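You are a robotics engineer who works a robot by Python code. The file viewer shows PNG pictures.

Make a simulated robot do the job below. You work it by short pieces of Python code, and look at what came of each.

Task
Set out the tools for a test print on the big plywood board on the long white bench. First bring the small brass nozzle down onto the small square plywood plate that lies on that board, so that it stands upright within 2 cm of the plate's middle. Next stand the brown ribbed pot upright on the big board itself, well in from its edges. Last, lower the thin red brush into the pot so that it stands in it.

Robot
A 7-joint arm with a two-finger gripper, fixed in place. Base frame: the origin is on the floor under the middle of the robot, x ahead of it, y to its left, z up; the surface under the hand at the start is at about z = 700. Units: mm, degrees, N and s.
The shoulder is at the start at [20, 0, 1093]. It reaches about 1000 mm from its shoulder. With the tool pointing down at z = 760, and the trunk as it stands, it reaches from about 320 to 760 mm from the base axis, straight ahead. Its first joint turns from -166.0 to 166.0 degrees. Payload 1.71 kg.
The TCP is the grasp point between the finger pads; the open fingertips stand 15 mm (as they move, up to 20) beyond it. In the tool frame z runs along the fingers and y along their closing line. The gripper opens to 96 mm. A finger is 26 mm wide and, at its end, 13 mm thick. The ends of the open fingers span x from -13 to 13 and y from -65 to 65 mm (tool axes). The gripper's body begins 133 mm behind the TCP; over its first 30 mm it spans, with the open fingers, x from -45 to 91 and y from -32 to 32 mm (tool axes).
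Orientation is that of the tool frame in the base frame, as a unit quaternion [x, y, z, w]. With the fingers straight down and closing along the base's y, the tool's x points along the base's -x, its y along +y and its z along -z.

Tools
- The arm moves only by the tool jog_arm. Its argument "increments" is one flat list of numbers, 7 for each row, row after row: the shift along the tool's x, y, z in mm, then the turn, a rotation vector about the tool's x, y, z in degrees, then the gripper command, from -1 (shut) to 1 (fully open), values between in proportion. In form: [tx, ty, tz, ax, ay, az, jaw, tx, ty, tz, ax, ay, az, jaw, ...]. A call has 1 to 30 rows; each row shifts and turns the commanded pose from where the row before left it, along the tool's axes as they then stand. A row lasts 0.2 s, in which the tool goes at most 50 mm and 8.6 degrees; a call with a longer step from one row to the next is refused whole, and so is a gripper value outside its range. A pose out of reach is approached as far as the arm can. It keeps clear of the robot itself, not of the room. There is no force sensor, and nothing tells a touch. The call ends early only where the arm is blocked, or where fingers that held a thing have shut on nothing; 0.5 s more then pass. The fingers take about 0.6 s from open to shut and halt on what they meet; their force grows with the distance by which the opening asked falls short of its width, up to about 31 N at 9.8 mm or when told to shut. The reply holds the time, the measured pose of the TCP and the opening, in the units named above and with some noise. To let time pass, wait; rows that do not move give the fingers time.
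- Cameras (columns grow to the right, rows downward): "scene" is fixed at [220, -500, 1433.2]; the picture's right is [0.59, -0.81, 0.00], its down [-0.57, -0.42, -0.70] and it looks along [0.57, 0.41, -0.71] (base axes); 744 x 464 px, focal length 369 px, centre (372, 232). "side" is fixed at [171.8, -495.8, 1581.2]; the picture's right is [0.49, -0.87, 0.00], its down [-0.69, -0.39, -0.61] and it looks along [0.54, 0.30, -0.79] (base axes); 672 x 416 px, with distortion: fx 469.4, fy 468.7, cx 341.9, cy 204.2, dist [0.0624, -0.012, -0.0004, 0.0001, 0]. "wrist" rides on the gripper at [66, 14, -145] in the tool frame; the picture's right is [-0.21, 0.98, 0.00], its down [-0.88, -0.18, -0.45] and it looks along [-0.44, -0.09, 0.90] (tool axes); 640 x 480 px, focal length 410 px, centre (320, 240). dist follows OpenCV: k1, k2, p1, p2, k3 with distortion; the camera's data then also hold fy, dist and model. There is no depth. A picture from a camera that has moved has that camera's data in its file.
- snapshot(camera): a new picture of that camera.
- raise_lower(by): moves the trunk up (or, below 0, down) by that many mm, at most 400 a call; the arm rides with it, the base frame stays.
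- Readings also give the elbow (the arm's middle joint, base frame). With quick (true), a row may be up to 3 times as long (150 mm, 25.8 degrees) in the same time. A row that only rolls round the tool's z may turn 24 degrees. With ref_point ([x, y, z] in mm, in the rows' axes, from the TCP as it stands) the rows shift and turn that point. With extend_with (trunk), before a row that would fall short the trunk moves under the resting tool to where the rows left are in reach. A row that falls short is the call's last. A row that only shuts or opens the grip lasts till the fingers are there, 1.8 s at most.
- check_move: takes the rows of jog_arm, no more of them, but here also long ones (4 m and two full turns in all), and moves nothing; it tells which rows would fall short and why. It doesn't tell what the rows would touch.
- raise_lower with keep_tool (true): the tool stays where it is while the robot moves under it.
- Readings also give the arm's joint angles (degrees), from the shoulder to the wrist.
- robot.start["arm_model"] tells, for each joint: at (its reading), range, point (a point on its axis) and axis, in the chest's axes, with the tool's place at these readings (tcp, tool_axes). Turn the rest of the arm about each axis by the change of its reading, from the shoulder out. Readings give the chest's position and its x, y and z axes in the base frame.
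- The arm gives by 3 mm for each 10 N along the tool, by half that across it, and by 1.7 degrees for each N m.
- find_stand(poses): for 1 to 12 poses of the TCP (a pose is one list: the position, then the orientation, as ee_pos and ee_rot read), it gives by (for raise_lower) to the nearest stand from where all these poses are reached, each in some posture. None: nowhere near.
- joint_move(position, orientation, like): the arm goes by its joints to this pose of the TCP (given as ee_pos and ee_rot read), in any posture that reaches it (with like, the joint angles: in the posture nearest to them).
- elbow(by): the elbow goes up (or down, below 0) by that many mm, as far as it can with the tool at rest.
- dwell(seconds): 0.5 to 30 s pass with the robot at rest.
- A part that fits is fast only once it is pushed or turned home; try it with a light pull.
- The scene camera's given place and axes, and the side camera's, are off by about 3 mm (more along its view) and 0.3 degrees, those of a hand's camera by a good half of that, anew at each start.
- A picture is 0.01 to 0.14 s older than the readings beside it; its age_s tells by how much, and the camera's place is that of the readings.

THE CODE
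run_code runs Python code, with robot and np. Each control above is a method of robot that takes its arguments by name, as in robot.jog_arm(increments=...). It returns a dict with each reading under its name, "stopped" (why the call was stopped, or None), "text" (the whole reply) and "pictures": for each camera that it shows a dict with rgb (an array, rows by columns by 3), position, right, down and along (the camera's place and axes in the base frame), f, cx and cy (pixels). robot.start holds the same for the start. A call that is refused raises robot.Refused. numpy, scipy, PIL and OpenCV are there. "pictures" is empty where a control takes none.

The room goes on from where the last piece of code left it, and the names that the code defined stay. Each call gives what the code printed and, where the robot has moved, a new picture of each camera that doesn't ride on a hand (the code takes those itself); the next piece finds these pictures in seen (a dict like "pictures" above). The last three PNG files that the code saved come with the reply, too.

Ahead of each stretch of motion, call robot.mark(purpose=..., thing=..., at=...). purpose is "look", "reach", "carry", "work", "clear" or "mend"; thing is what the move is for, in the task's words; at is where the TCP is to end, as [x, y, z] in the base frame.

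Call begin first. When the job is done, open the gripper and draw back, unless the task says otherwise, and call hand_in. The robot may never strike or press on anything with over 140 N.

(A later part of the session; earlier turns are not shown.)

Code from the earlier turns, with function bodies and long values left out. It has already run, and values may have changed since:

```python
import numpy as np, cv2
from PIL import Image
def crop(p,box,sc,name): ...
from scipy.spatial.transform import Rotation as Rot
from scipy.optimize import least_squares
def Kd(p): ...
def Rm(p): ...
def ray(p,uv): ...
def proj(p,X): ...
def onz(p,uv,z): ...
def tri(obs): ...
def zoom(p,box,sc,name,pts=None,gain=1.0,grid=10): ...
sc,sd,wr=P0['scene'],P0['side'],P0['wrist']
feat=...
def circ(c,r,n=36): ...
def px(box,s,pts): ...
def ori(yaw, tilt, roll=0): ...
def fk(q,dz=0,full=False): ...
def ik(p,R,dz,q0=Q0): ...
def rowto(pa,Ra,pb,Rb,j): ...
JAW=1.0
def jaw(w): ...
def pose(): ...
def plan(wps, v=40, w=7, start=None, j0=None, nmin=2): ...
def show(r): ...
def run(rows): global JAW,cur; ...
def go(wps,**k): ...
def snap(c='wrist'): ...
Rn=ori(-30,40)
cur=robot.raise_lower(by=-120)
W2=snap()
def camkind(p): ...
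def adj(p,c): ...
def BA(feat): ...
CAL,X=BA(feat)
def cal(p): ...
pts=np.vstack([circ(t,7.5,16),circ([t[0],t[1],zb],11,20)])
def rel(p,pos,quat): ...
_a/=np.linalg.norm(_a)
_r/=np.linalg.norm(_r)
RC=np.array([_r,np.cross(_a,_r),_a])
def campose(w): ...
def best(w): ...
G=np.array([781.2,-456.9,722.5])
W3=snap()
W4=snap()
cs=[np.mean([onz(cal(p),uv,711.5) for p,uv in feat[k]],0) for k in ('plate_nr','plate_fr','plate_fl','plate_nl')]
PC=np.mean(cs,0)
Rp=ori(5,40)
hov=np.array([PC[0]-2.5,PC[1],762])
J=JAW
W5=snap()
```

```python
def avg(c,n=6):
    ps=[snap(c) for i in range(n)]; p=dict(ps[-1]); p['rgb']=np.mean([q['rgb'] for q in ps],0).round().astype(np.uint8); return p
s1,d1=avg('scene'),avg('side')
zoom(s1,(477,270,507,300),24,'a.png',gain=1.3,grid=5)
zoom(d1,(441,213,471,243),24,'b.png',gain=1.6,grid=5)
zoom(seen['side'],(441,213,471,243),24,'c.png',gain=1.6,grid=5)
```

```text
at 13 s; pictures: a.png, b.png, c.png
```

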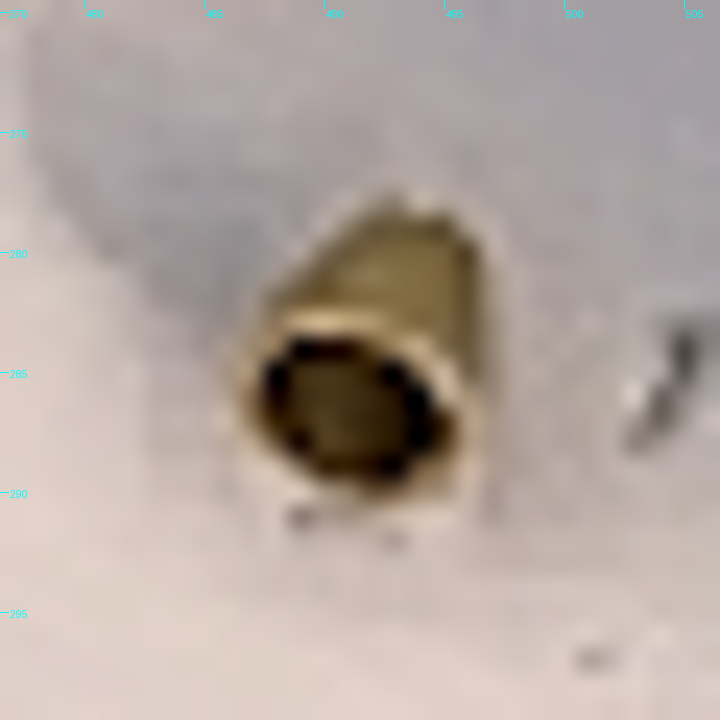

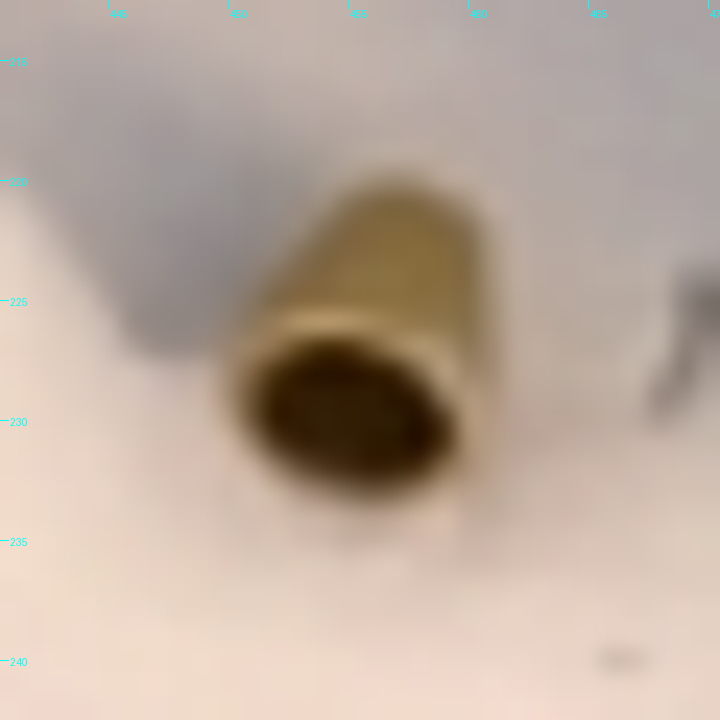

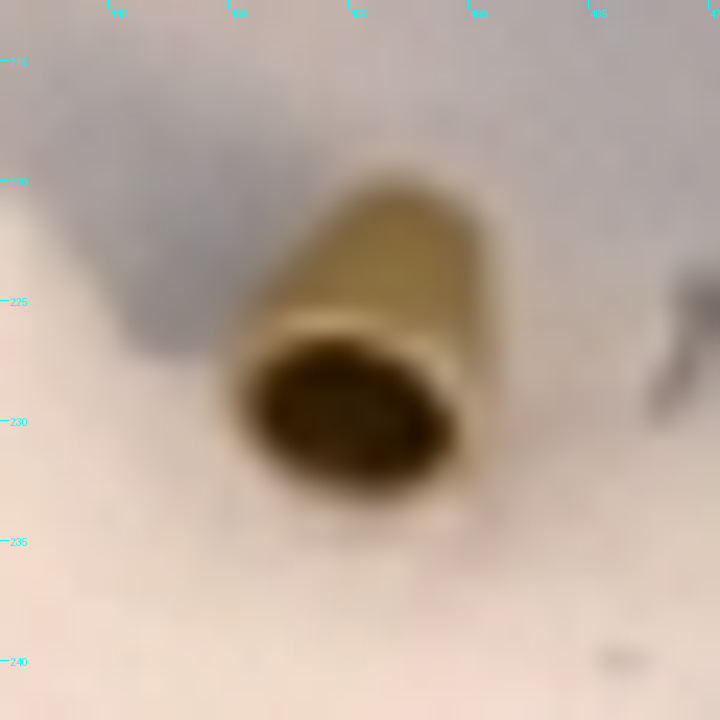

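```python
# profile from the close picture W3
a=W3['rgb'].astype(float); sat=(a[...,0]-a[...,2])/(a[...,0]+a[...,2]+1)
big=cv2.resize(a[150:255,275:360,2].astype(np.float32),None,fx=4,fy=4,interpolation=cv2.INTER_CUBIC)
bs=cv2.resize(sat[150:255,275:360].astype(np.float32),None,fx=4,fy=4,interpolation=cv2.INTER_CUBIC)
m=(bs>0.2).astype(np.uint8); cn=max(cv2.findContours(m,cv2.RETR_EXTERNAL,cv2.CHAIN_APPROX_NONE)[0],key=len)[:,0]
cn=(cn+.5)/4-.5+[275,150]
c3=cal(W3); top=onz(c3,(323,233.5),722.7); print(top)
o,v=ray(c3,(323,233.5)); top=o+v*((X['noz_top']-o)@v); print(top)
out=[]
for uv in cn[::14]:
    o,v=ray(c3,uv); s=((top-o)[:2]@v[:2])/(v[:2]@v[:2]); q=o+s*v
    out.append((q[2]-698,np.cross(v[:2]/np.linalg.norm(v[:2]),(q-top)[:2])))
print(np.array(out).T)
zoom(W3,(270,150,370,255),9,'a.png',gain=1.7,pts=cn[::10])
for p,uv,uv2 in ((s1,(491.1,286.5),(493.7,280.6)),(d1,(455.1,229.8),(457.4,222.3))):
    A=onz(cal(p),uv,709.5);B=onz(cal(p),uv2,706); print(A,B,np.degrees(np.arctan2(*(B-A)[1::-1])),np.linalg.norm(B-A))
zoom(W4,(240,155,400,290),7,'b.png',gain=2.2)
```

```text
[ 784.4 -456.   722.7]
[ 784.7 -456.2  722.5]
[[ -7.1  -7.2  -7.2  -6.9  -6.5  -6.1  -5.2  -4.1  -2.5  -0.8   1.    2.7
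    4.5   6.2   7.9   9.6  11.3  13.   14.7  16.4  18.1  19.7  21.4  23.
   24.6  26.2  26.9  27.4  27.8  27.8  27.9  27.8  27.5  27.2  26.6  25.6
   24.1  22.5  21.   19.5  18.   16.5  14.9  13.3  11.8  10.2   8.5   6.9
    5.1   3.4   1.6  -0.2  -2.1  -3.7  -4.9  -5.7  -6.4  -6.7  -7. ]
 [  1.9   0.4  -1.2  -2.7  -4.3  -5.9  -7.5  -9.2 -10.6 -11.5 -11.6 -11.6
  -11.7 -11.6 -11.6 -11.3 -10.8 -10.4  -9.9  -9.5  -9.   -8.7  -8.2  -7.9
   -7.6  -6.7  -5.3  -4.   -2.6  -1.2   0.2   1.6   3.1   4.6   6.1   7.4
    7.7   8.    8.5   8.8   9.3   9.7  10.1  10.5  10.9  11.2  11.5  11.7
   11.7  11.6  11.6  11.4  11.    9.7   8.3   6.9   5.4   3.9   2.4]]
[ 819.2 -423.3  709.5] [ 842.6 -421.   706. ] 5.6868326794740875 23.79795626921631
[ 819.1 -423.6  709.5] [ 843.9 -420.3  706. ] 7.3923295339429735 25.230265597214434
at 13 s; pictures: a.png, b.png
```

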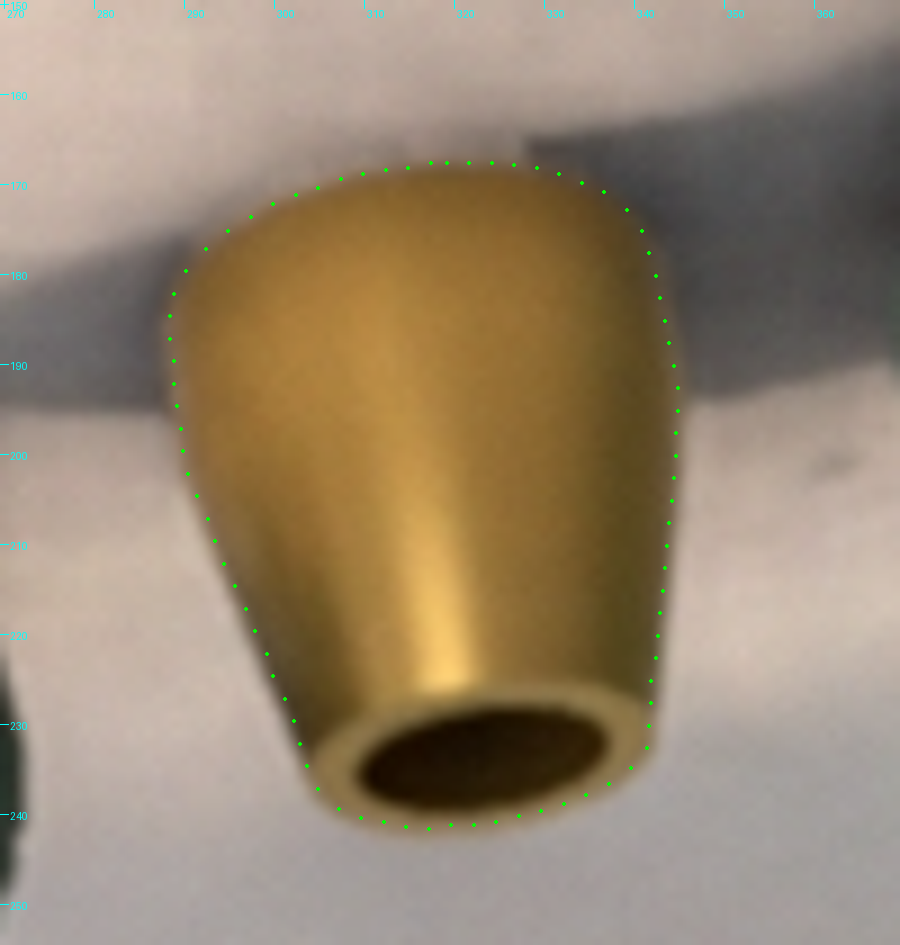

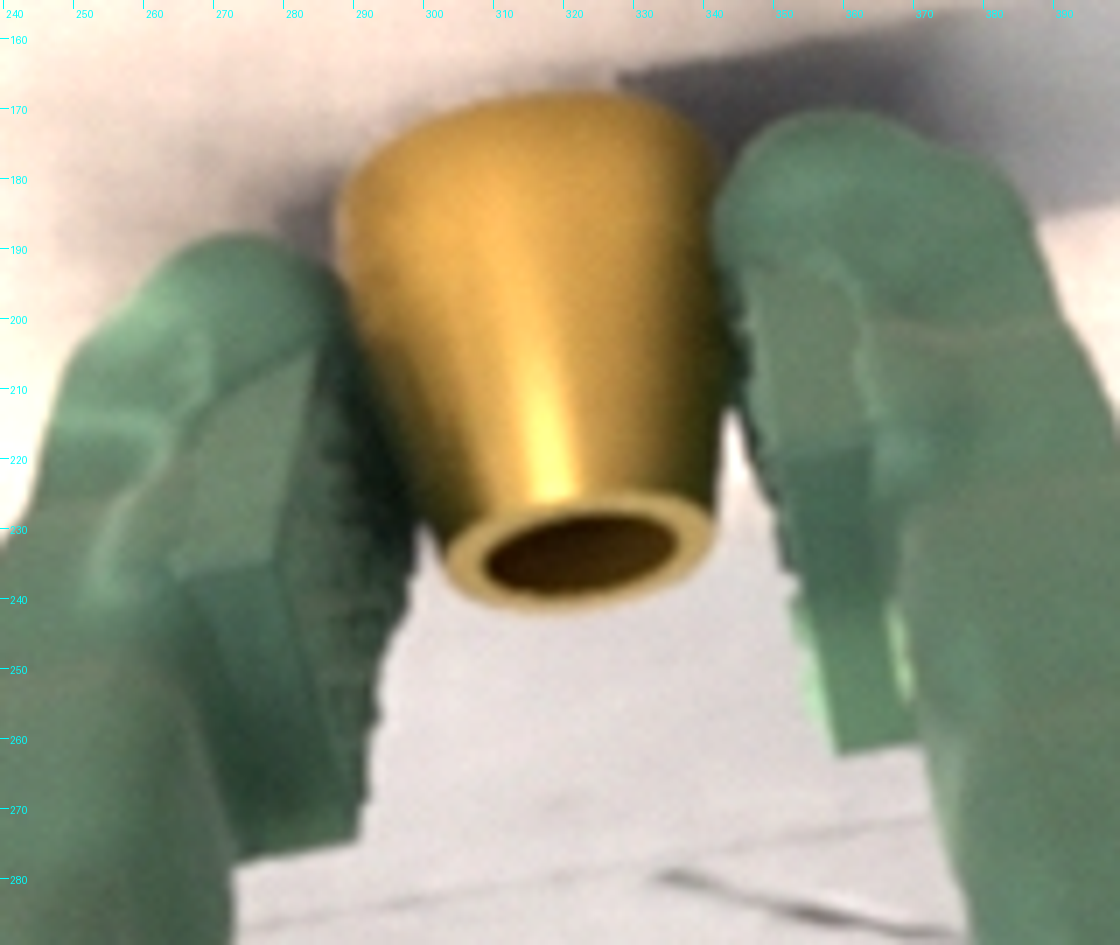

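```python
p0,r0=best(W5)
for yaw,t in ((-3,50),(0,50),(0,52),(0,54),(3,52),(3,54),(6,54),(6,56)):
    print(yaw,t,robot.check_move(increments=rowto(p0,r0,[818,-423.3,720],ori(yaw,t),0))['text'][:110])
seq=[([818,-423.3,720],ori(0,54)),([810,-415,770],ori(0,54)),([675,-160,770],ori(75,54)),([675,-160,726],ori(75,54)),([675,-160,750],ori(75,0)),([677,-152,727],ori(75,-40)),([700,-100,780],ori(70,10)),([775,65,733],ori(60,60))]
rows=[];pa,ra=p0,r0;q=np.array(cur['joint angles'])
for pb,rb in seq:
    rows+=rowto(pa,ra,pb,rb,0);pa,ra=np.array(pb,float),rb
    q,e=ik(pa-[15,0,-13],rb,-120,q); print(q,round(e,1),fk(q,-120,True)[2][[3,5]].ravel())
print(robot.check_move(increments=rows)['text'])
```

```text
-3 50 every row is in reach
0 50 every row is in reach
0 52 every row is in reach
0 54 every row is in reach
3 52 every row is in reach
3 54 every row is in reach
6 54 every row is in reach
6 56 every row is in reach
[ 24.4  82.1 -38.6  42.1 -74.3 -45.6  89.6] 0.0 [ 377.2 -189.4  998.7  595.  -423.4  884.1]
[ 21.8  75.2 -39.4  50.4 -75.1 -47.7  88.4] 0.0 [ 379.5 -171.3 1047.3  587.  -415.1  934.1]
[  17.9   71.3  -32.7   56.6 -101.7  -96.2   46.6] 0.0 [ 386.3 -141.7 1071.7  606.2 -360.9  934. ]
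[  18.5   75.4  -31.9   55.  -100.8  -94.3   44.7] 0.0 [ 391.  -146.9 1042.4  606.2 -360.9  890. ]
[ -12.4   69.8  -61.3   66.9 -121.   -73.9   60.3] 0.0 [ 402.6   48.4 1094.8  660.  -160.1 1020. ]
[ -26.6   88.1  -79.2   57.9 -137.6  -73.8   83.2] 0.0 [397.2 145.  979.4 704.8   7.6 936.9]
[ -13.4   68.4  -62.    64.2 -113.   -80.4   66.7] 0.0 [ 398.6   54.  1104.5  669.8 -142.  1046.1]
[ -7.4  72.6 -36.8  70.9 -72.1 -78.1  52.1] 0.0 [ 413.2   26.6 1064.2  648.7 -127.8  874.5]
every row is in reach
at 13 s; pictures: scene, side
```

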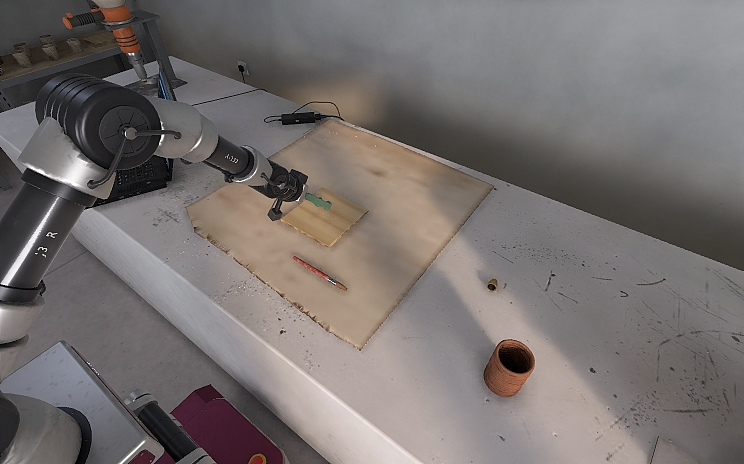

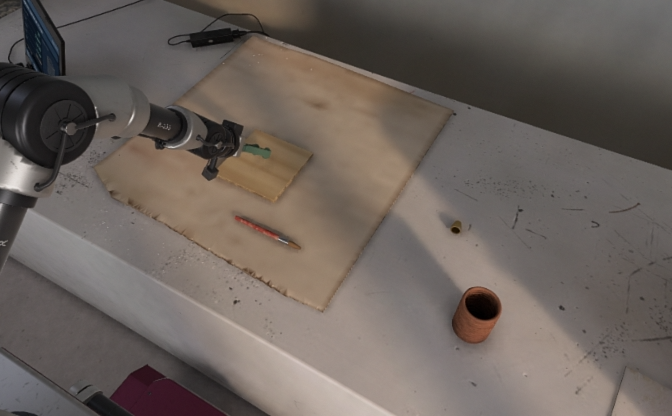

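```python
R1=ori(1,50); pre=np.array([800,-423.7,760.])
robot.mark(purpose='mend',thing='small brass nozzle',at=[818.,-423.3,721.5])
go([([778,-10,795],ori(-1,41),jaw(25)),([788,-340,800],ori(-3,48),jaw(46)),(pre,R1,jaw(46))],start=best(W5))
W6=snap(); print(campose(W6)[0])
def noz_pts(base,head,dip):
    a=Rot.from_euler('yz',[dip,head],degrees=True); t=np.linspace(0,2*np.pi,20,endpoint=False)
    return np.vstack([np.array(base)+a.apply(np.c_[0*t+s,r*np.cos(t),r*np.sin(t)]) for s,r in ((0,11.5),(8.5,11.5),(24.5,7.5))])
zoom(W6,(200,90,440,290),4,'a.png',gain=1.7,pts=proj(cal(W6),noz_pts([818,-423.5,711.2],6.5,14)))
Image.fromarray(W6['rgb']).save('b.png')
```

```text
16 rows: every row is in reach
{'stopped': None, 'time': 17.6, 'ee_pos': [801.6, -424.3, 757.6], 'ee_rot': [-0.008, 0.906, 0.007, 0.424], 'gripper_width': 46.1, 'joint angles': [52.0, 79.0, 47.4, 45.2, -12.8, 25.6, -46.8], 'chest position': [16.1, 0.1, 972.3]}
err [ 1.6 -0.6 -2.4] [ 0.3 -0.2  0.2]
[ 804.2 -424.1  759.6]
at 18 s; pictures: scene, side, a.png, b.png
```

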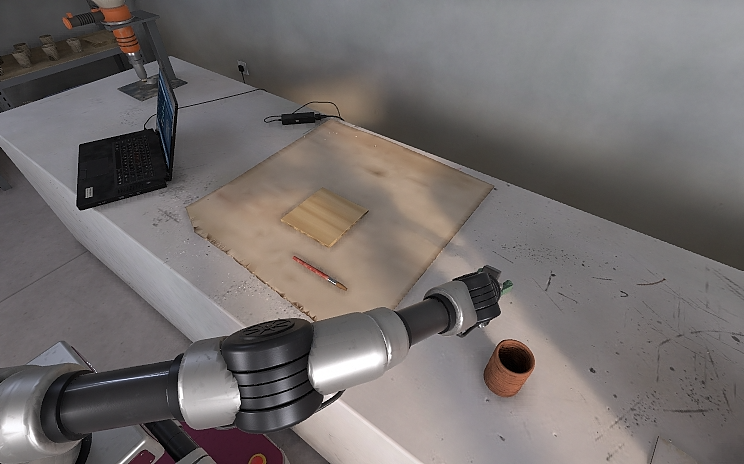

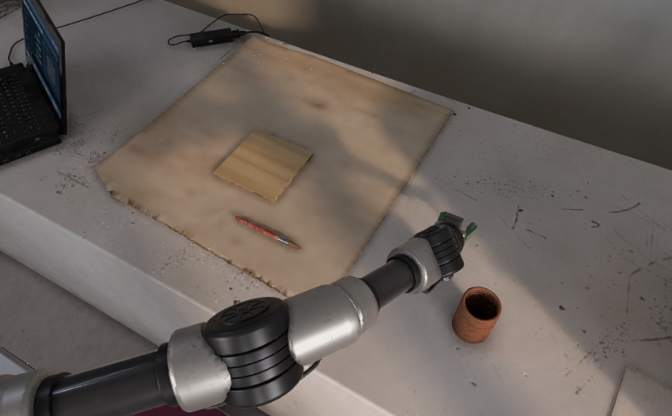

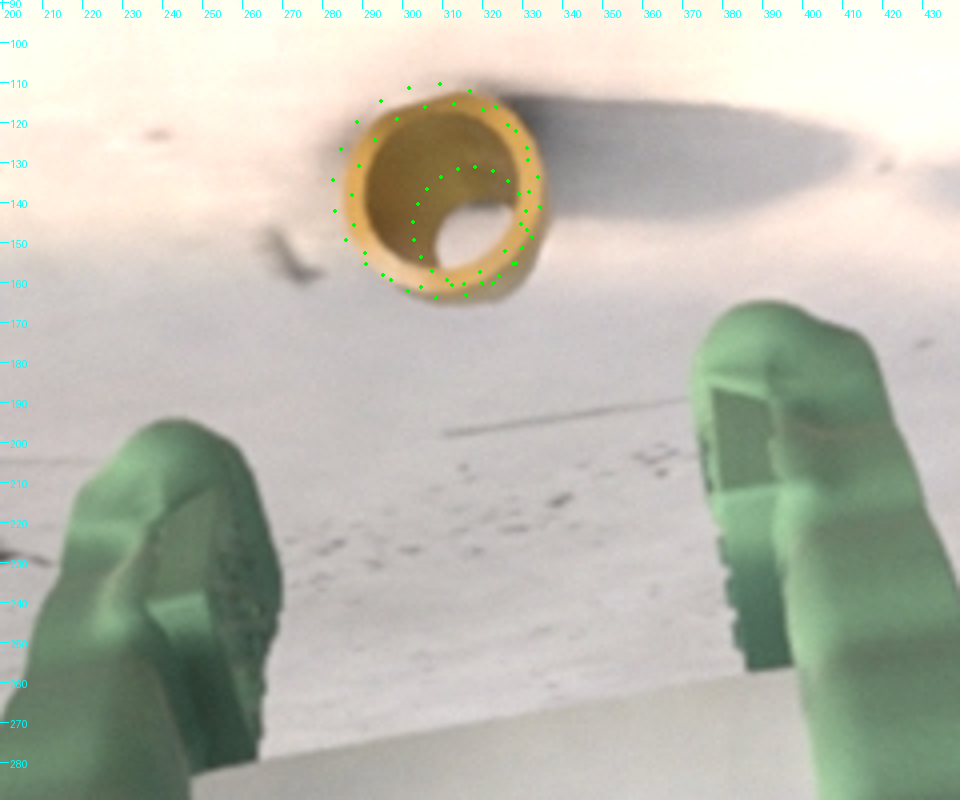

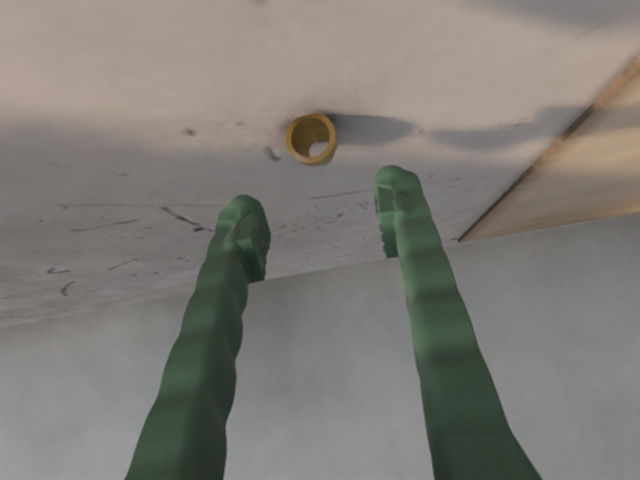

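```python
zoom(W6,(255,100,355,175),10,'a.png',gain=1.6)
zoom(W6,(150,110,290,245),7,'b.png',gain=1.6,pts=proj(cal(W6),[X[k] for k in X if k.startswith('b_')]))
print({k:proj(cal(W6),X[k])[0] for k in X if k.startswith('b_')})
zoom(W6,(440,30,640,250),5,'c.png',gain=1.6)
```

```text
{'b_dot': array([196.1, 227.9]), 'b_l0': array([160.6, 206.1]), 'b_s': array([273.3, 155.8]), 'b_sp': array([186.1, 128.6]), 'b_sp2': array([235.9, 120. ]), 'b_sp3': array([119.3, 172. ]), 'b_sp4': array([178. , 257.3]), 'b_sp5': array([145.8, 226.3])}
at 18 s; pictures: a.png, b.png, c.png
```

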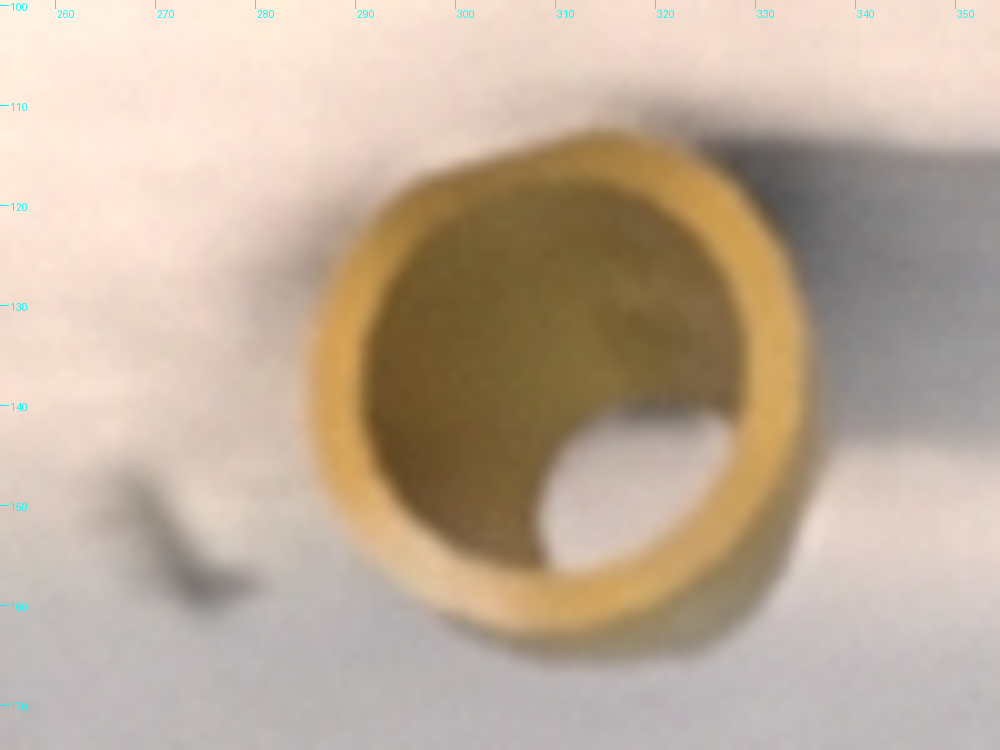

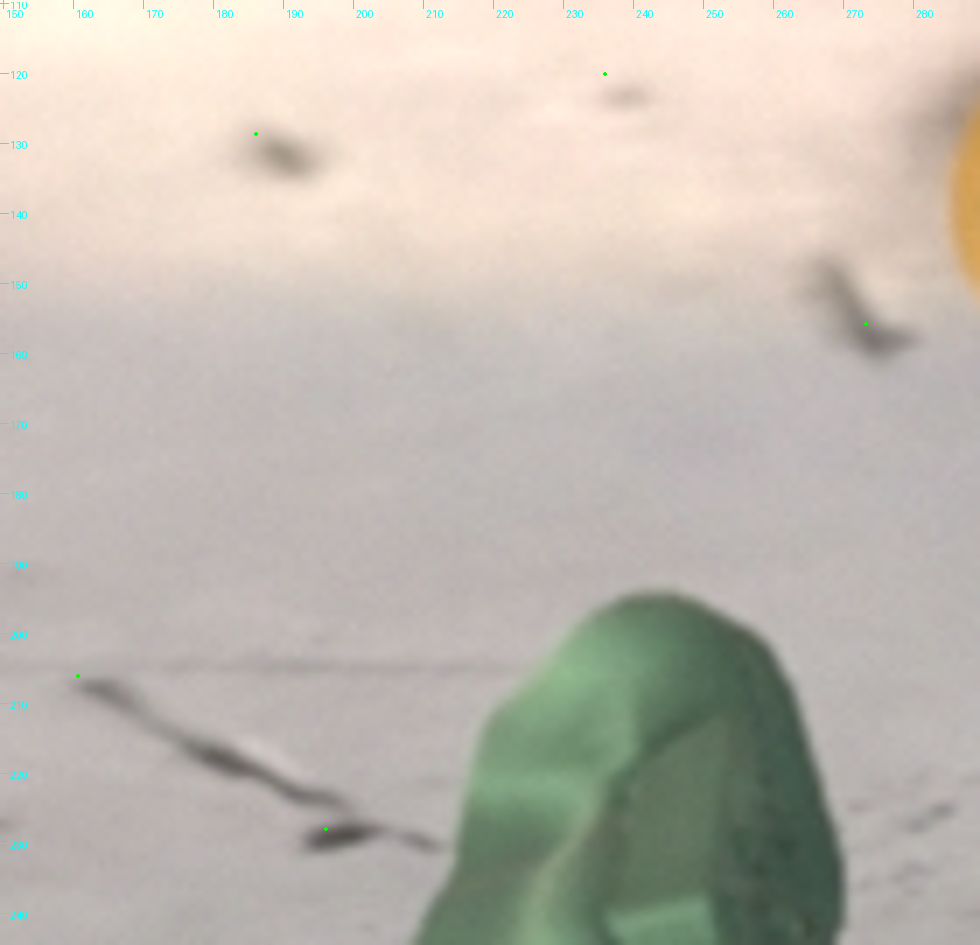

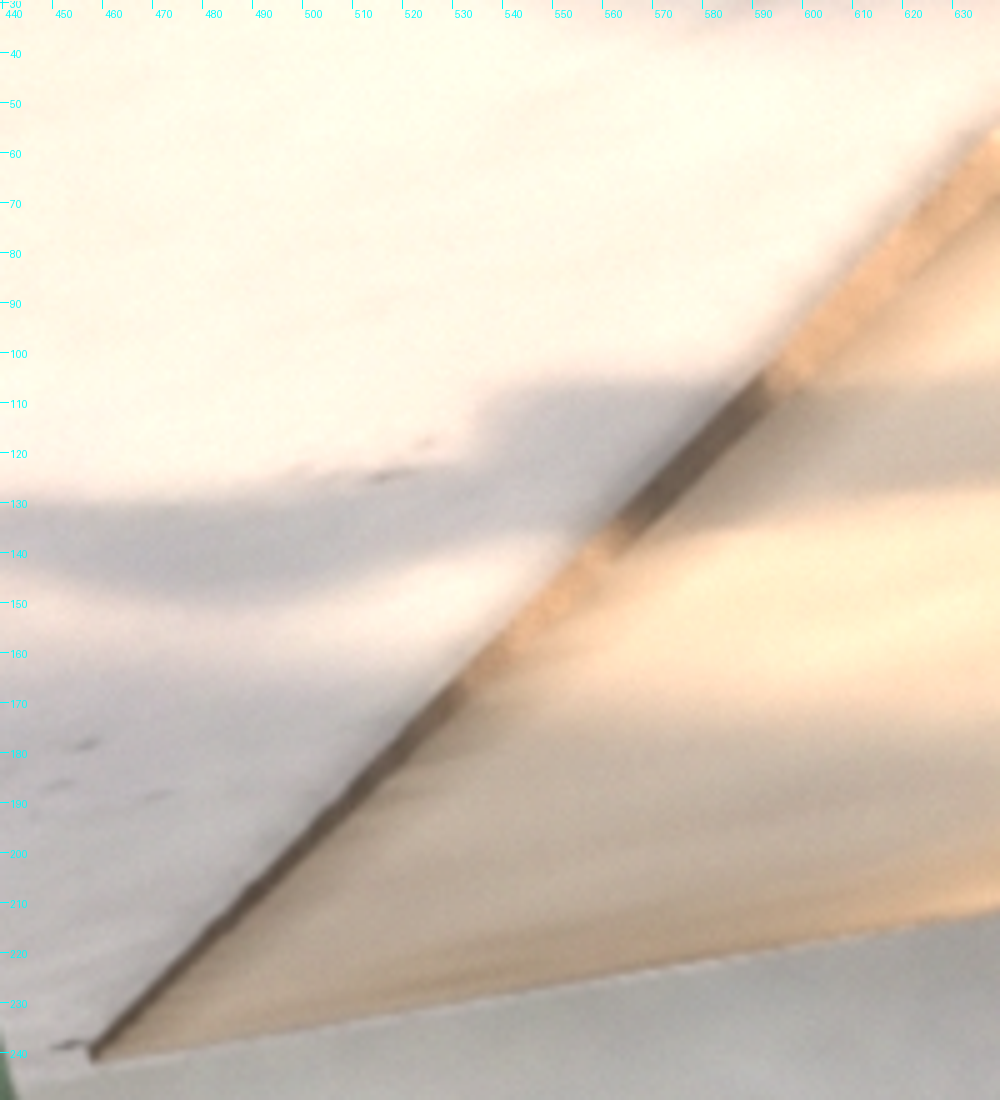

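```python
def locate(w,obs):
    c0=CAL[2]
    def res(c):
        q=adj(w,c0+c); return np.r_[c/[1.2,1.2,1.2,.15,.15,.15],np.concatenate([(proj(q,Xk)[0]-uv)/.5 for Xk,uv in obs])]
    f=least_squares(res,np.zeros(6)); print('shift',f.x,'rms',np.std(f.fun))
    return adj(w,c0+f.x),campose(adj(w,f.x))
c6,T6=locate(W6,[(X['b_dot'],(198,229)),(X['b_l0'],(162.5,207.6)),(X['b_s'],(275.3,158)),(X['b_sp'],(190,131.9)),(X['b_sp2'],(238.8,123.2))])
print(T6[0])
Nb,e=tri([(c6,(309.9,137)),(cal(s1),(491.1,286.5)),(cal(d1),(455.1,229.8))]); print(Nb,e)
o,v=ray(c6,(320,151)); Nt=o+v*((Nb-o)@v+24); d=Nt-Nb; print(Nt,np.linalg.norm(d),np.degrees(np.arctan2(d[1],d[0])),np.degrees(np.arcsin(d[2]/np.linalg.norm(d))))
print('dia',50/410.4*((Nb-c6['position'])@c6['along']))
c3,T3=locate(W3,[(X['b_dot'],(378.3,291.8)),(X['b_l0'],(335.8,280)),(X['b_sp2'],(362,201)),(X['b_sp3'],(288.5,261.3))]); print(T3[0],tri([(c3,(323,233.5)),(cal(sc),(500.9,300.7)),(cal(sd),(465.6,244.6))]))
# board edge thickness
a=onz(c6,(580,114),698.1); o,v=ray(c6,(583,121)); print(a,o+v*(a[1]-o[1])/v[1])
c5,T5=locate(W5,[(cs[1],(181,243.8)),(cs[2],(452.5,204))]); print(T5[0])
print(tri([(cal(p),uv) for p,uv in feat['plate_fr']]+[(cal(W5),(181,243.8))]),tri([(cal(p),uv) for p,uv in feat['plate_fl']]+[(cal(W5),(452.5,204))]))
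```

```text
shift [-1.1 -1.1 -1.4  0.  -0.   0. ] rms 0.5913697402776821
[ 802.5 -424.8  758.7]
[ 819.1 -423.4  709.6] [array([-0.3, -0. ]), array([0., 0.]), array([-0.1, -0.1])]
[ 843.9 -420.6  705.6] 25.291884937868375 6.3111054498611 -9.135244537412461
dia 23.200897411602735
shift [-2.   0.3  0.4  0.   0.   0.1] rms 0.5732859339326019
[ 780.4 -457.1  722.1] (array([ 784.2, -458.5,  722.1]), [array([-0.2, -0.1]), array([-0.2, -0.1]), array([0.2, 0. ])])
[ 879.9 -267.8  698.1] [ 879.4 -267.8  703. ]
shift [ 1.1 -0.  -0.2 -0.  -0.1 -0. ] rms 0.35220366824030364
[773.4  72.2 760.2]
(array([867. , -20.1, 711.8]), [array([-0.1, -0. ]), array([-0.1, -0. ]), array([-0.4,  0.1]), array([-0.5, -0.1]), array([1.6, 0.1])]) (array([867.6, 158.9, 712.4]), [array([-0.1,  0.3]), array([ 0.3, -0.1]), array([1.2, 0.7])])
at 18 s; pictures: none, as the robot has not moved
```

```python
R1=ori(4,50); G=np.array([815.5,-423.6,720.7])
robot.mark(purpose='mend',thing='small brass nozzle',at=G.tolist())
go([(G,R1,jaw(40))],v=15,start=T6)
W7=snap(); print(campose(W7)[0])
zoom(W7,(200,130,440,310),4,'a.png',gain=1.5,pts=proj(cal(W7),[X[k] for k in X if k.startswith('b_')]+[Nb]))
```

```text
5 rows: every row is in reach
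{'stopped': None, 'time': 19.2, 'ee_pos': [814.1, -422.8, 721.5], 'ee_rot': [-0.03, 0.907, 0.017, 0.42], 'gripper_width': 40.1, 'joint angles': [48.1, 86.2, 50.1, 32.3, -12.4, 32.7, -53.4], 'chest position': [16.0, 0.0, 972.3]}
err [-1.4  0.8  0.8] [ 0.3  0.3 -0.1]
[ 813.7 -421.8  722.8]
at 19 s; pictures: scene, side, a.png
```

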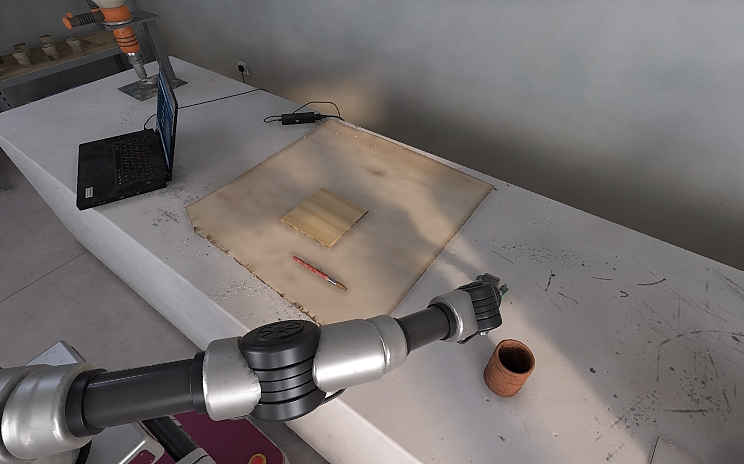

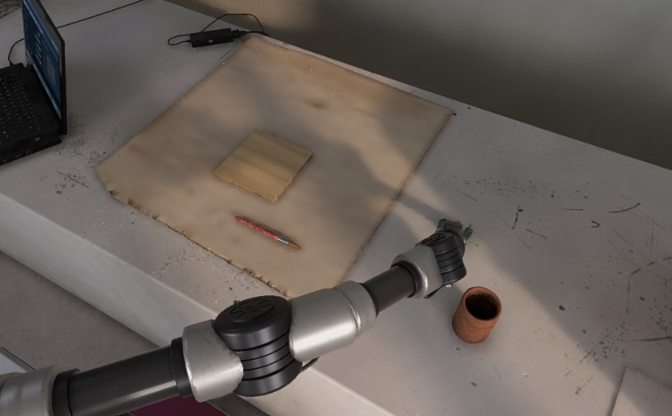

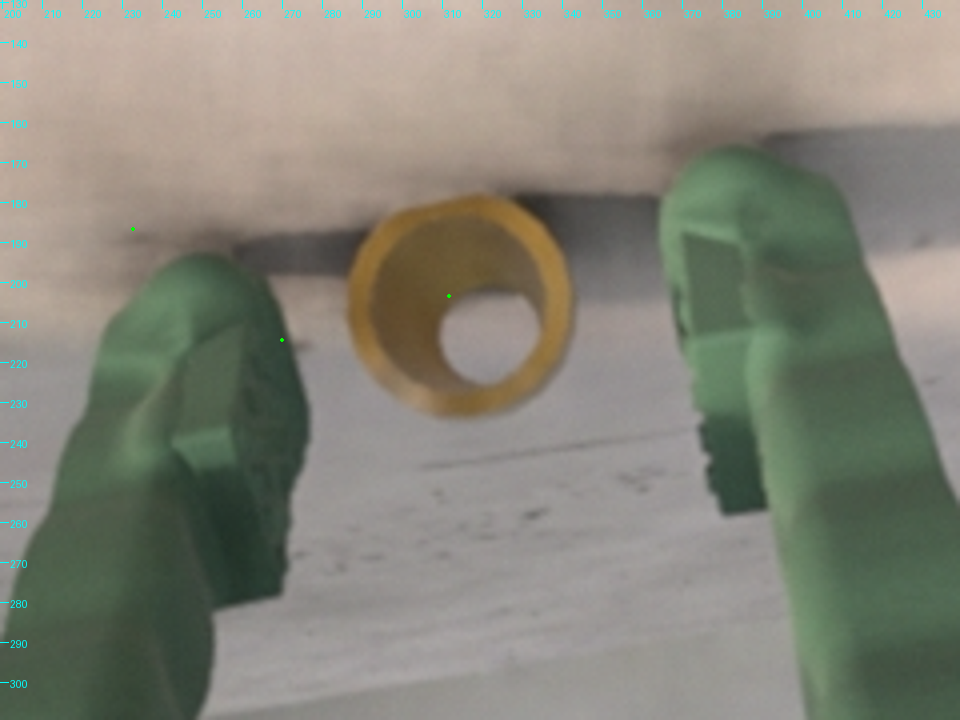

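```python
run([[0]*6+[jaw(28)],[0]*6+[jaw(17)],[0]*6+[jaw(17)]])
W8=snap(); zoom(W8,(240,150,400,290),5,'a.png',gain=1.5)
if cur['gripper_width']>18.5:
    p,R=best(W8)
    go([(p+[-2,0,14],R,JAW)],v=10,start=(p,R))
    W9=snap(); zoom(W9,(240,150,400,290),5,'b.png',gain=1.5)
```

```text
{'stopped': None, 'time': 20.4, 'ee_pos': [814.3, -423.2, 721.5], 'ee_rot': [-0.032, 0.907, 0.014, 0.419], 'gripper_width': 22.1, 'joint angles': [48.1, 86.2, 50.0, 32.3, -12.5, 32.6, -53.6], 'chest position': [16.0, 0.0, 972.3]}
4 rows: every row is in reach
{'stopped': None, 'time': 21.8, 'ee_pos': [811.6, -422.7, 736.1], 'ee_rot': [-0.032, 0.907, 0.014, 0.419], 'gripper_width': 22.1, 'joint angles': [49.1, 84.1, 49.5, 35.1, -12.5, 32.0, -52.4], 'chest position': [16.1, 0.0, 972.3]}
err [-0.5  0.  -0.1] [-0.  -0.  -0.1]
at 22 s; pictures: scene, side, a.png, b.png
```

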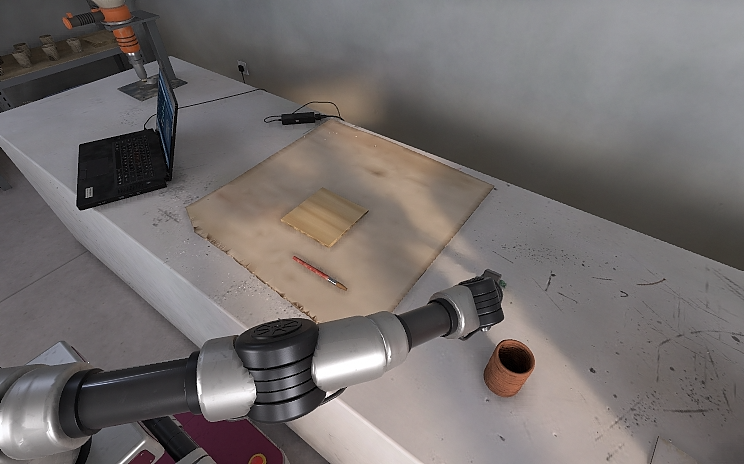

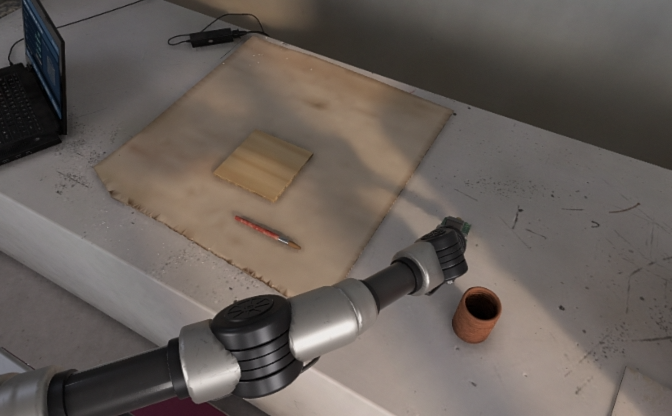

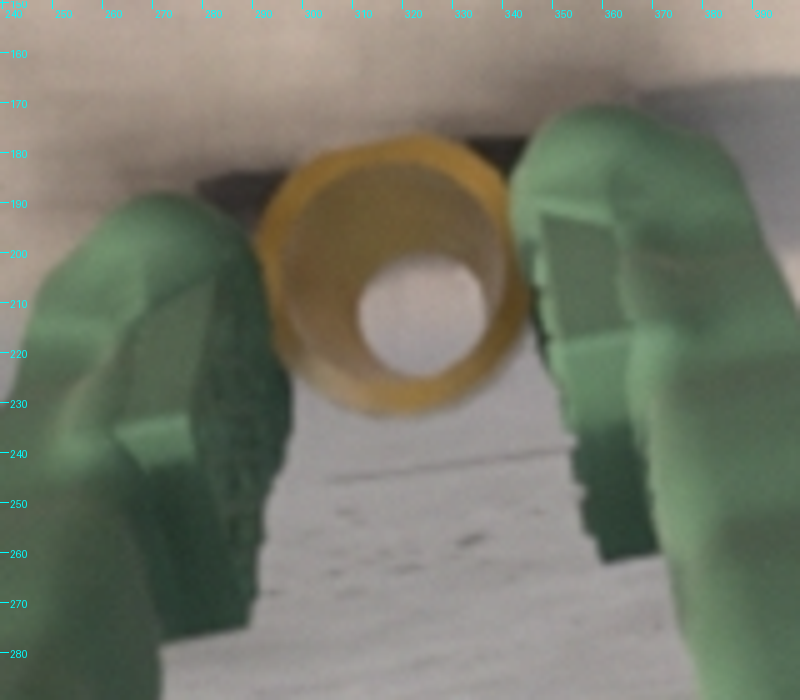

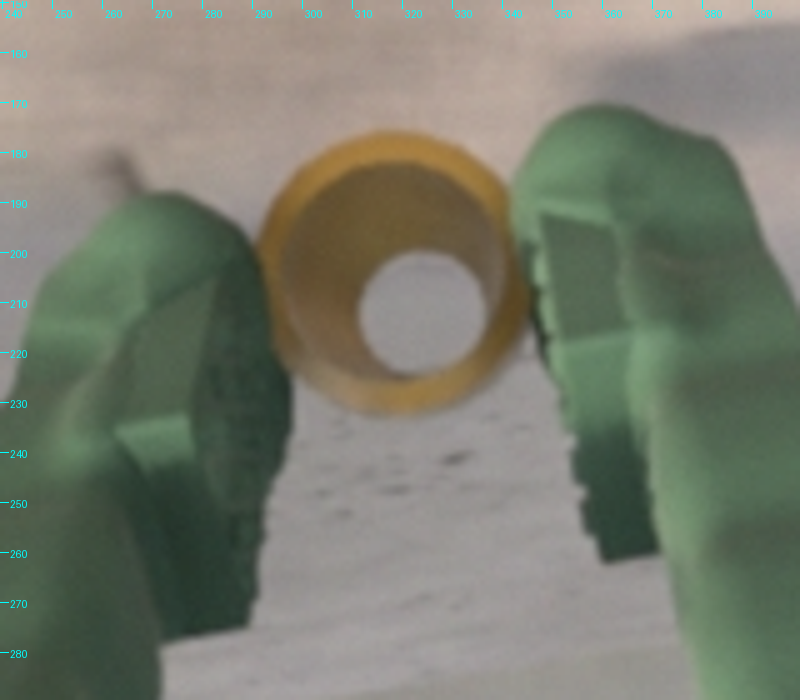

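```python
R2=ori(60,50); hov=np.array([665,-185,742.])
robot.mark(purpose='mend',thing='small brass nozzle',at=[665.,-185.,727.])
J=JAW
go([([790,-390,770],ori(9,50),J),([680,-205,772],ori(54,50),J),(hov,R2,J)],v=35,w=6,start=best(W9))
print(cur['elbow'])
W10=snap(); print(campose(W10)[0])
zoom(W10,(0,0,640,480),2,'a.png',gain=1.4,grid=20,pts=proj(cal(W10),cs+[X[k] for k in X if k.startswith('br')]))
zoom(W10,(240,150,400,290),5,'b.png',gain=1.5)
```

```text
13 rows: every row is in reach
{'stopped': None, 'time': 24.8, 'ee_pos': [665.8, -184.4, 740.5], 'ee_rot': [-0.452, 0.784, 0.211, 0.369], 'gripper_width': 22.1, 'joint angles': [63.4, 80.2, 64.4, 73.1, -16.3, 50.0, -86.6], 'chest position': [16.1, 0.0, 972.3]}
err [ 0.8  0.6 -1.5] [ 0.2 -0.3 -0.1]
[230.3, -340.4, 1023.6]
[ 667.9 -184.5  740.1]
at 25 s; pictures: scene, side, a.png, b.png
```

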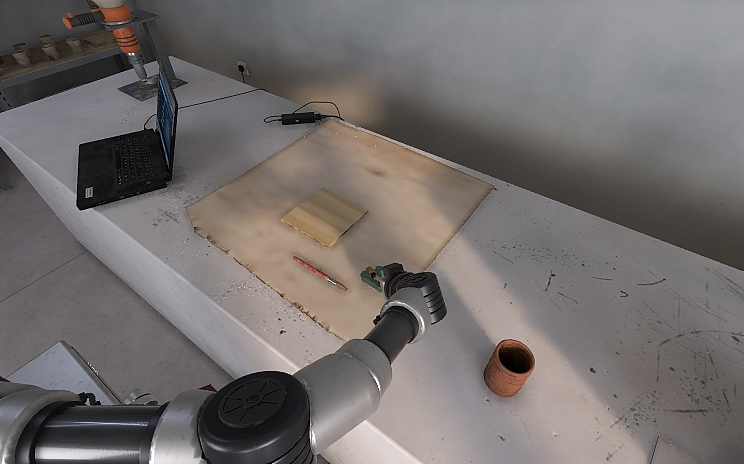

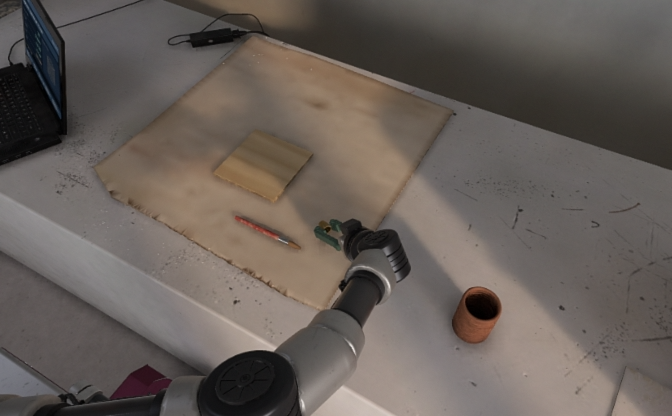

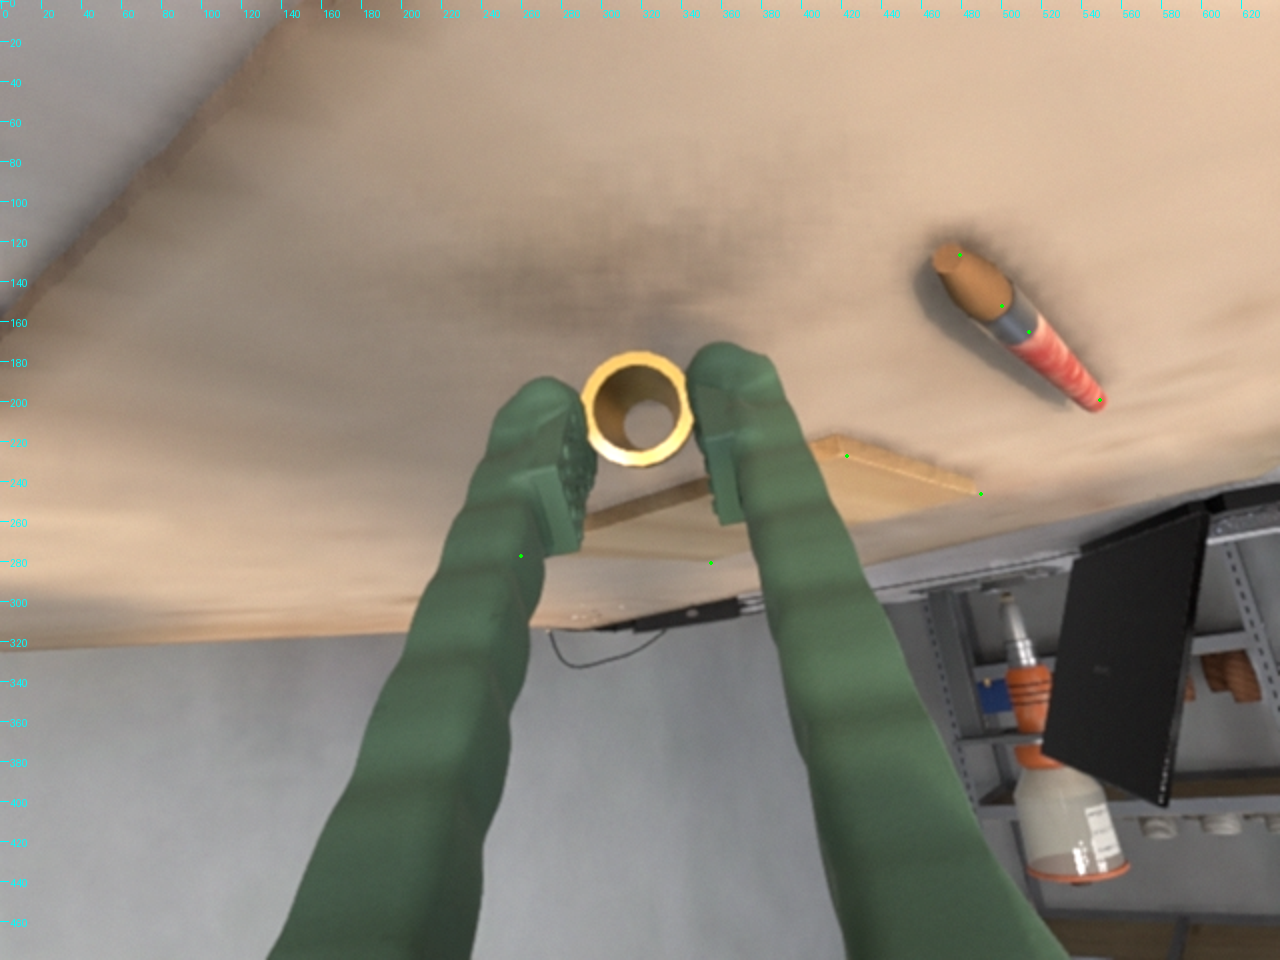

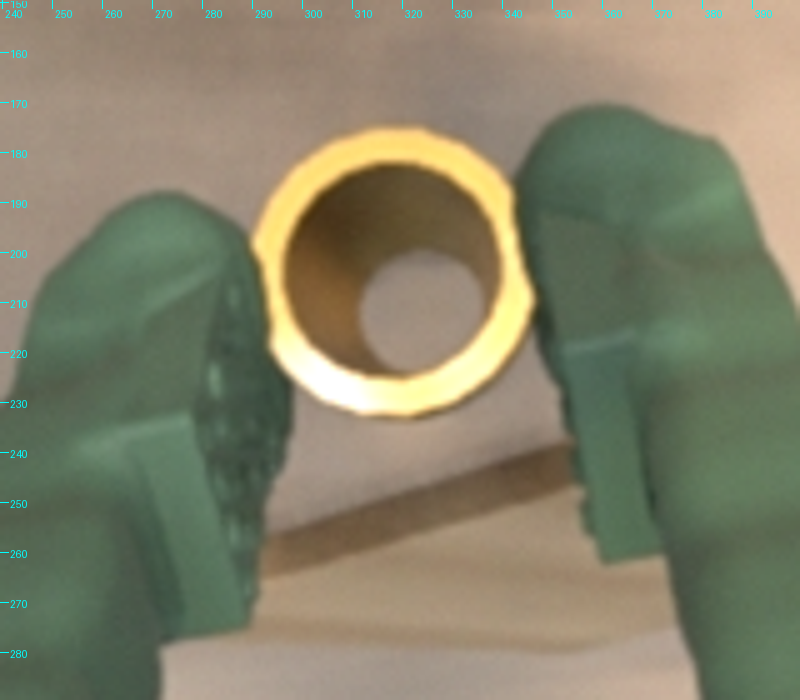

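```python
zoom(W10,(395,110,565,255),7,'a.png',gain=1.3)
feat['plate_nr'].append((W10,(418.5,225)));feat['plate_nl'].append((W10,(487.5,245.3)))
feat['plate_fr'].append((W5,(181,243.8)));feat['plate_fl'].append((W5,(452.5,204)))
feat['br_tip'].append((W10,(473,128.5)));feat['br_end'].append((W10,(546.5,199)))
for k,uv in (('b_dot',(198,229)),('b_l0',(162.5,207.6)),('b_s',(275.3,158)),('b_sp',(190,131.9)),('b_sp2',(238.8,123.2))): feat[k].append((W6,uv))
for k,uv in (('b_dot',(378.3,291.8)),('b_l0',(335.8,280)),('b_sp2',(362,201)),('b_sp3',(288.5,261.3)),('noz_top',(323,233.5))): feat[k].append((W3,uv))
import inspect
def BA(feat):
    names=list(feat); wp=[]
    for n in names:
        for p,_ in feat[n]:
            if camkind(p)==2 and not any(p is w for w in wp): wp.append(p)
    X0=np.array([tri(feat[n])[0] for n in names]); nw=len(wp)
    def res(x):
        C=x[:18].reshape(3,6); Wn=x[18:18+6*nw].reshape(-1,6); zb=x[18+6*nw]; X=x[19+6*nw:].reshape(-1,3)
        r=list((C/np.array([[3,3,4,.3,.3,.3]]*2+[[1.7,1.7,2.2,.17,.17,.17]])).ravel())+list((Wn/[1,1,1,.13,.13,.13]).ravel())
        cache={}
        for n,Xi in zip(names,X):
            for p,uv in feat[n]:
                if id(p) not in cache:
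                    k=camkind(p); c=C[k]+(Wn[[id(w) for w in wp].index(id(p))] if k==2 else 0); cache[id(p)]=adj(p,c)
                r+=list((proj(cache[id(p)],Xi)[0]-uv)/(1.2 if n.startswith('board') else .4))
            if n.startswith('b_'): r.append((Xi[2]-zb)/.5)
        return np.array(r)
    f=least_squares(res,np.r_[np.zeros(18+6*nw),700,X0.ravel()])
    sg=np.sqrt(np.diag(np.linalg.inv(f.jac.T@f.jac)))
    C=f.x[:18].reshape(3,6)
    with np.printoptions(precision=2): print(C); print('zb',f.x[18+6*nw],sg[18+6*nw],'rms',np.std(f.fun))
    X=dict(zip(names,f.x[19+6*nw:].reshape(-1,3)))
    for n,s in zip(names,sg[19+6*nw:].reshape(-1,3)): print(n,X[n],s)
    return C,X,{id(w):c for w,c in zip(wp,f.x[18:18+6*nw].reshape(-1,6))}
CAL,X,WN=BA(feat)
for n,w in (('W3',W3),('W6',W6),('W10',W10)): print(n,campose(adj(w,WN[id(w)]))[0])
c10=adj(W10,CAL[2]+WN[id(W10)])
o,v=ray(c10,(416,215.7)); s=((X['plate_nr']-o)[:2]@v[:2])/(v[:2]@v[:2]); print('plate foot',o+s*v)
```

```text
[[ 0.03 -0.66  2.5   0.14 -0.26  0.11]
 [ 0.44  1.25  2.06  0.09 -0.05 -0.04]
 [ 0.77  0.73 -1.81  0.09  0.01  0.06]]
zb 699.3809665612525 1.6512637119663167 rms 0.46242597366045735
plate_nr [692.4 -18.5 710.3] [1.  1.2 1.6]
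plate_fr [869.4 -19.7 712.2] [1.5 1.4 1.7]
plate_nl [690.5 159.1 711.4] [1.4 2.  1.9]
plate_fl [869.6 159.9 712.3] [2.7 1.9 2.1]
br_end [610.4  31.5 708.1] [1.1 1.2 1.7]
br_fer [610.3 -89.4 712.2] [1.1 1.2 1.8]
br_fer2 [ 610.6 -114.7  711.9] [1.1 1.2 1.7]
br_tip [ 610.7 -144.9  709.9] [1.  1.1 1.5]
board_nr [ 511.1 -261.7  698.2] [1.4 1.7 2.9]
board_fr [1206.3 -271.   700.1] [5.7 2.4 4.6]
noz_top [ 785.7 -457.3  723.6] [1.3 1.3 1.6]
b_dot [ 956.8 -531.9  699.4] [1.7 1.5 1.7]
b_l0 [ 898.3 -532.2  699.3] [1.5 1.4 1.7]
b_s [ 859.8 -445.7  699. ] [1.4 1.2 1.7]
b_sp [ 814.7 -476.4  699.5] [1.3 1.3 1.7]
b_sp2 [ 815.9 -453.4  699.5] [1.3 1.2 1.7]
b_sp3 [ 841.6 -526.   699.3] [1.4 1.4 1.7]
b_sp4 [1036.1 -584.2  699.5] [2.  1.6 1.7]
b_sp5 [ 930.7 -560.2  699.5] [1.7 1.5 1.7]
W3 [ 781.1 -456.1  722.5]
W6 [ 803.5 -424.5  758.9]
W10 [ 667.6 -184.2  740.1]
plate foot [692.8 -18.7 702.7]
at 25 s; pictures: a.png
```

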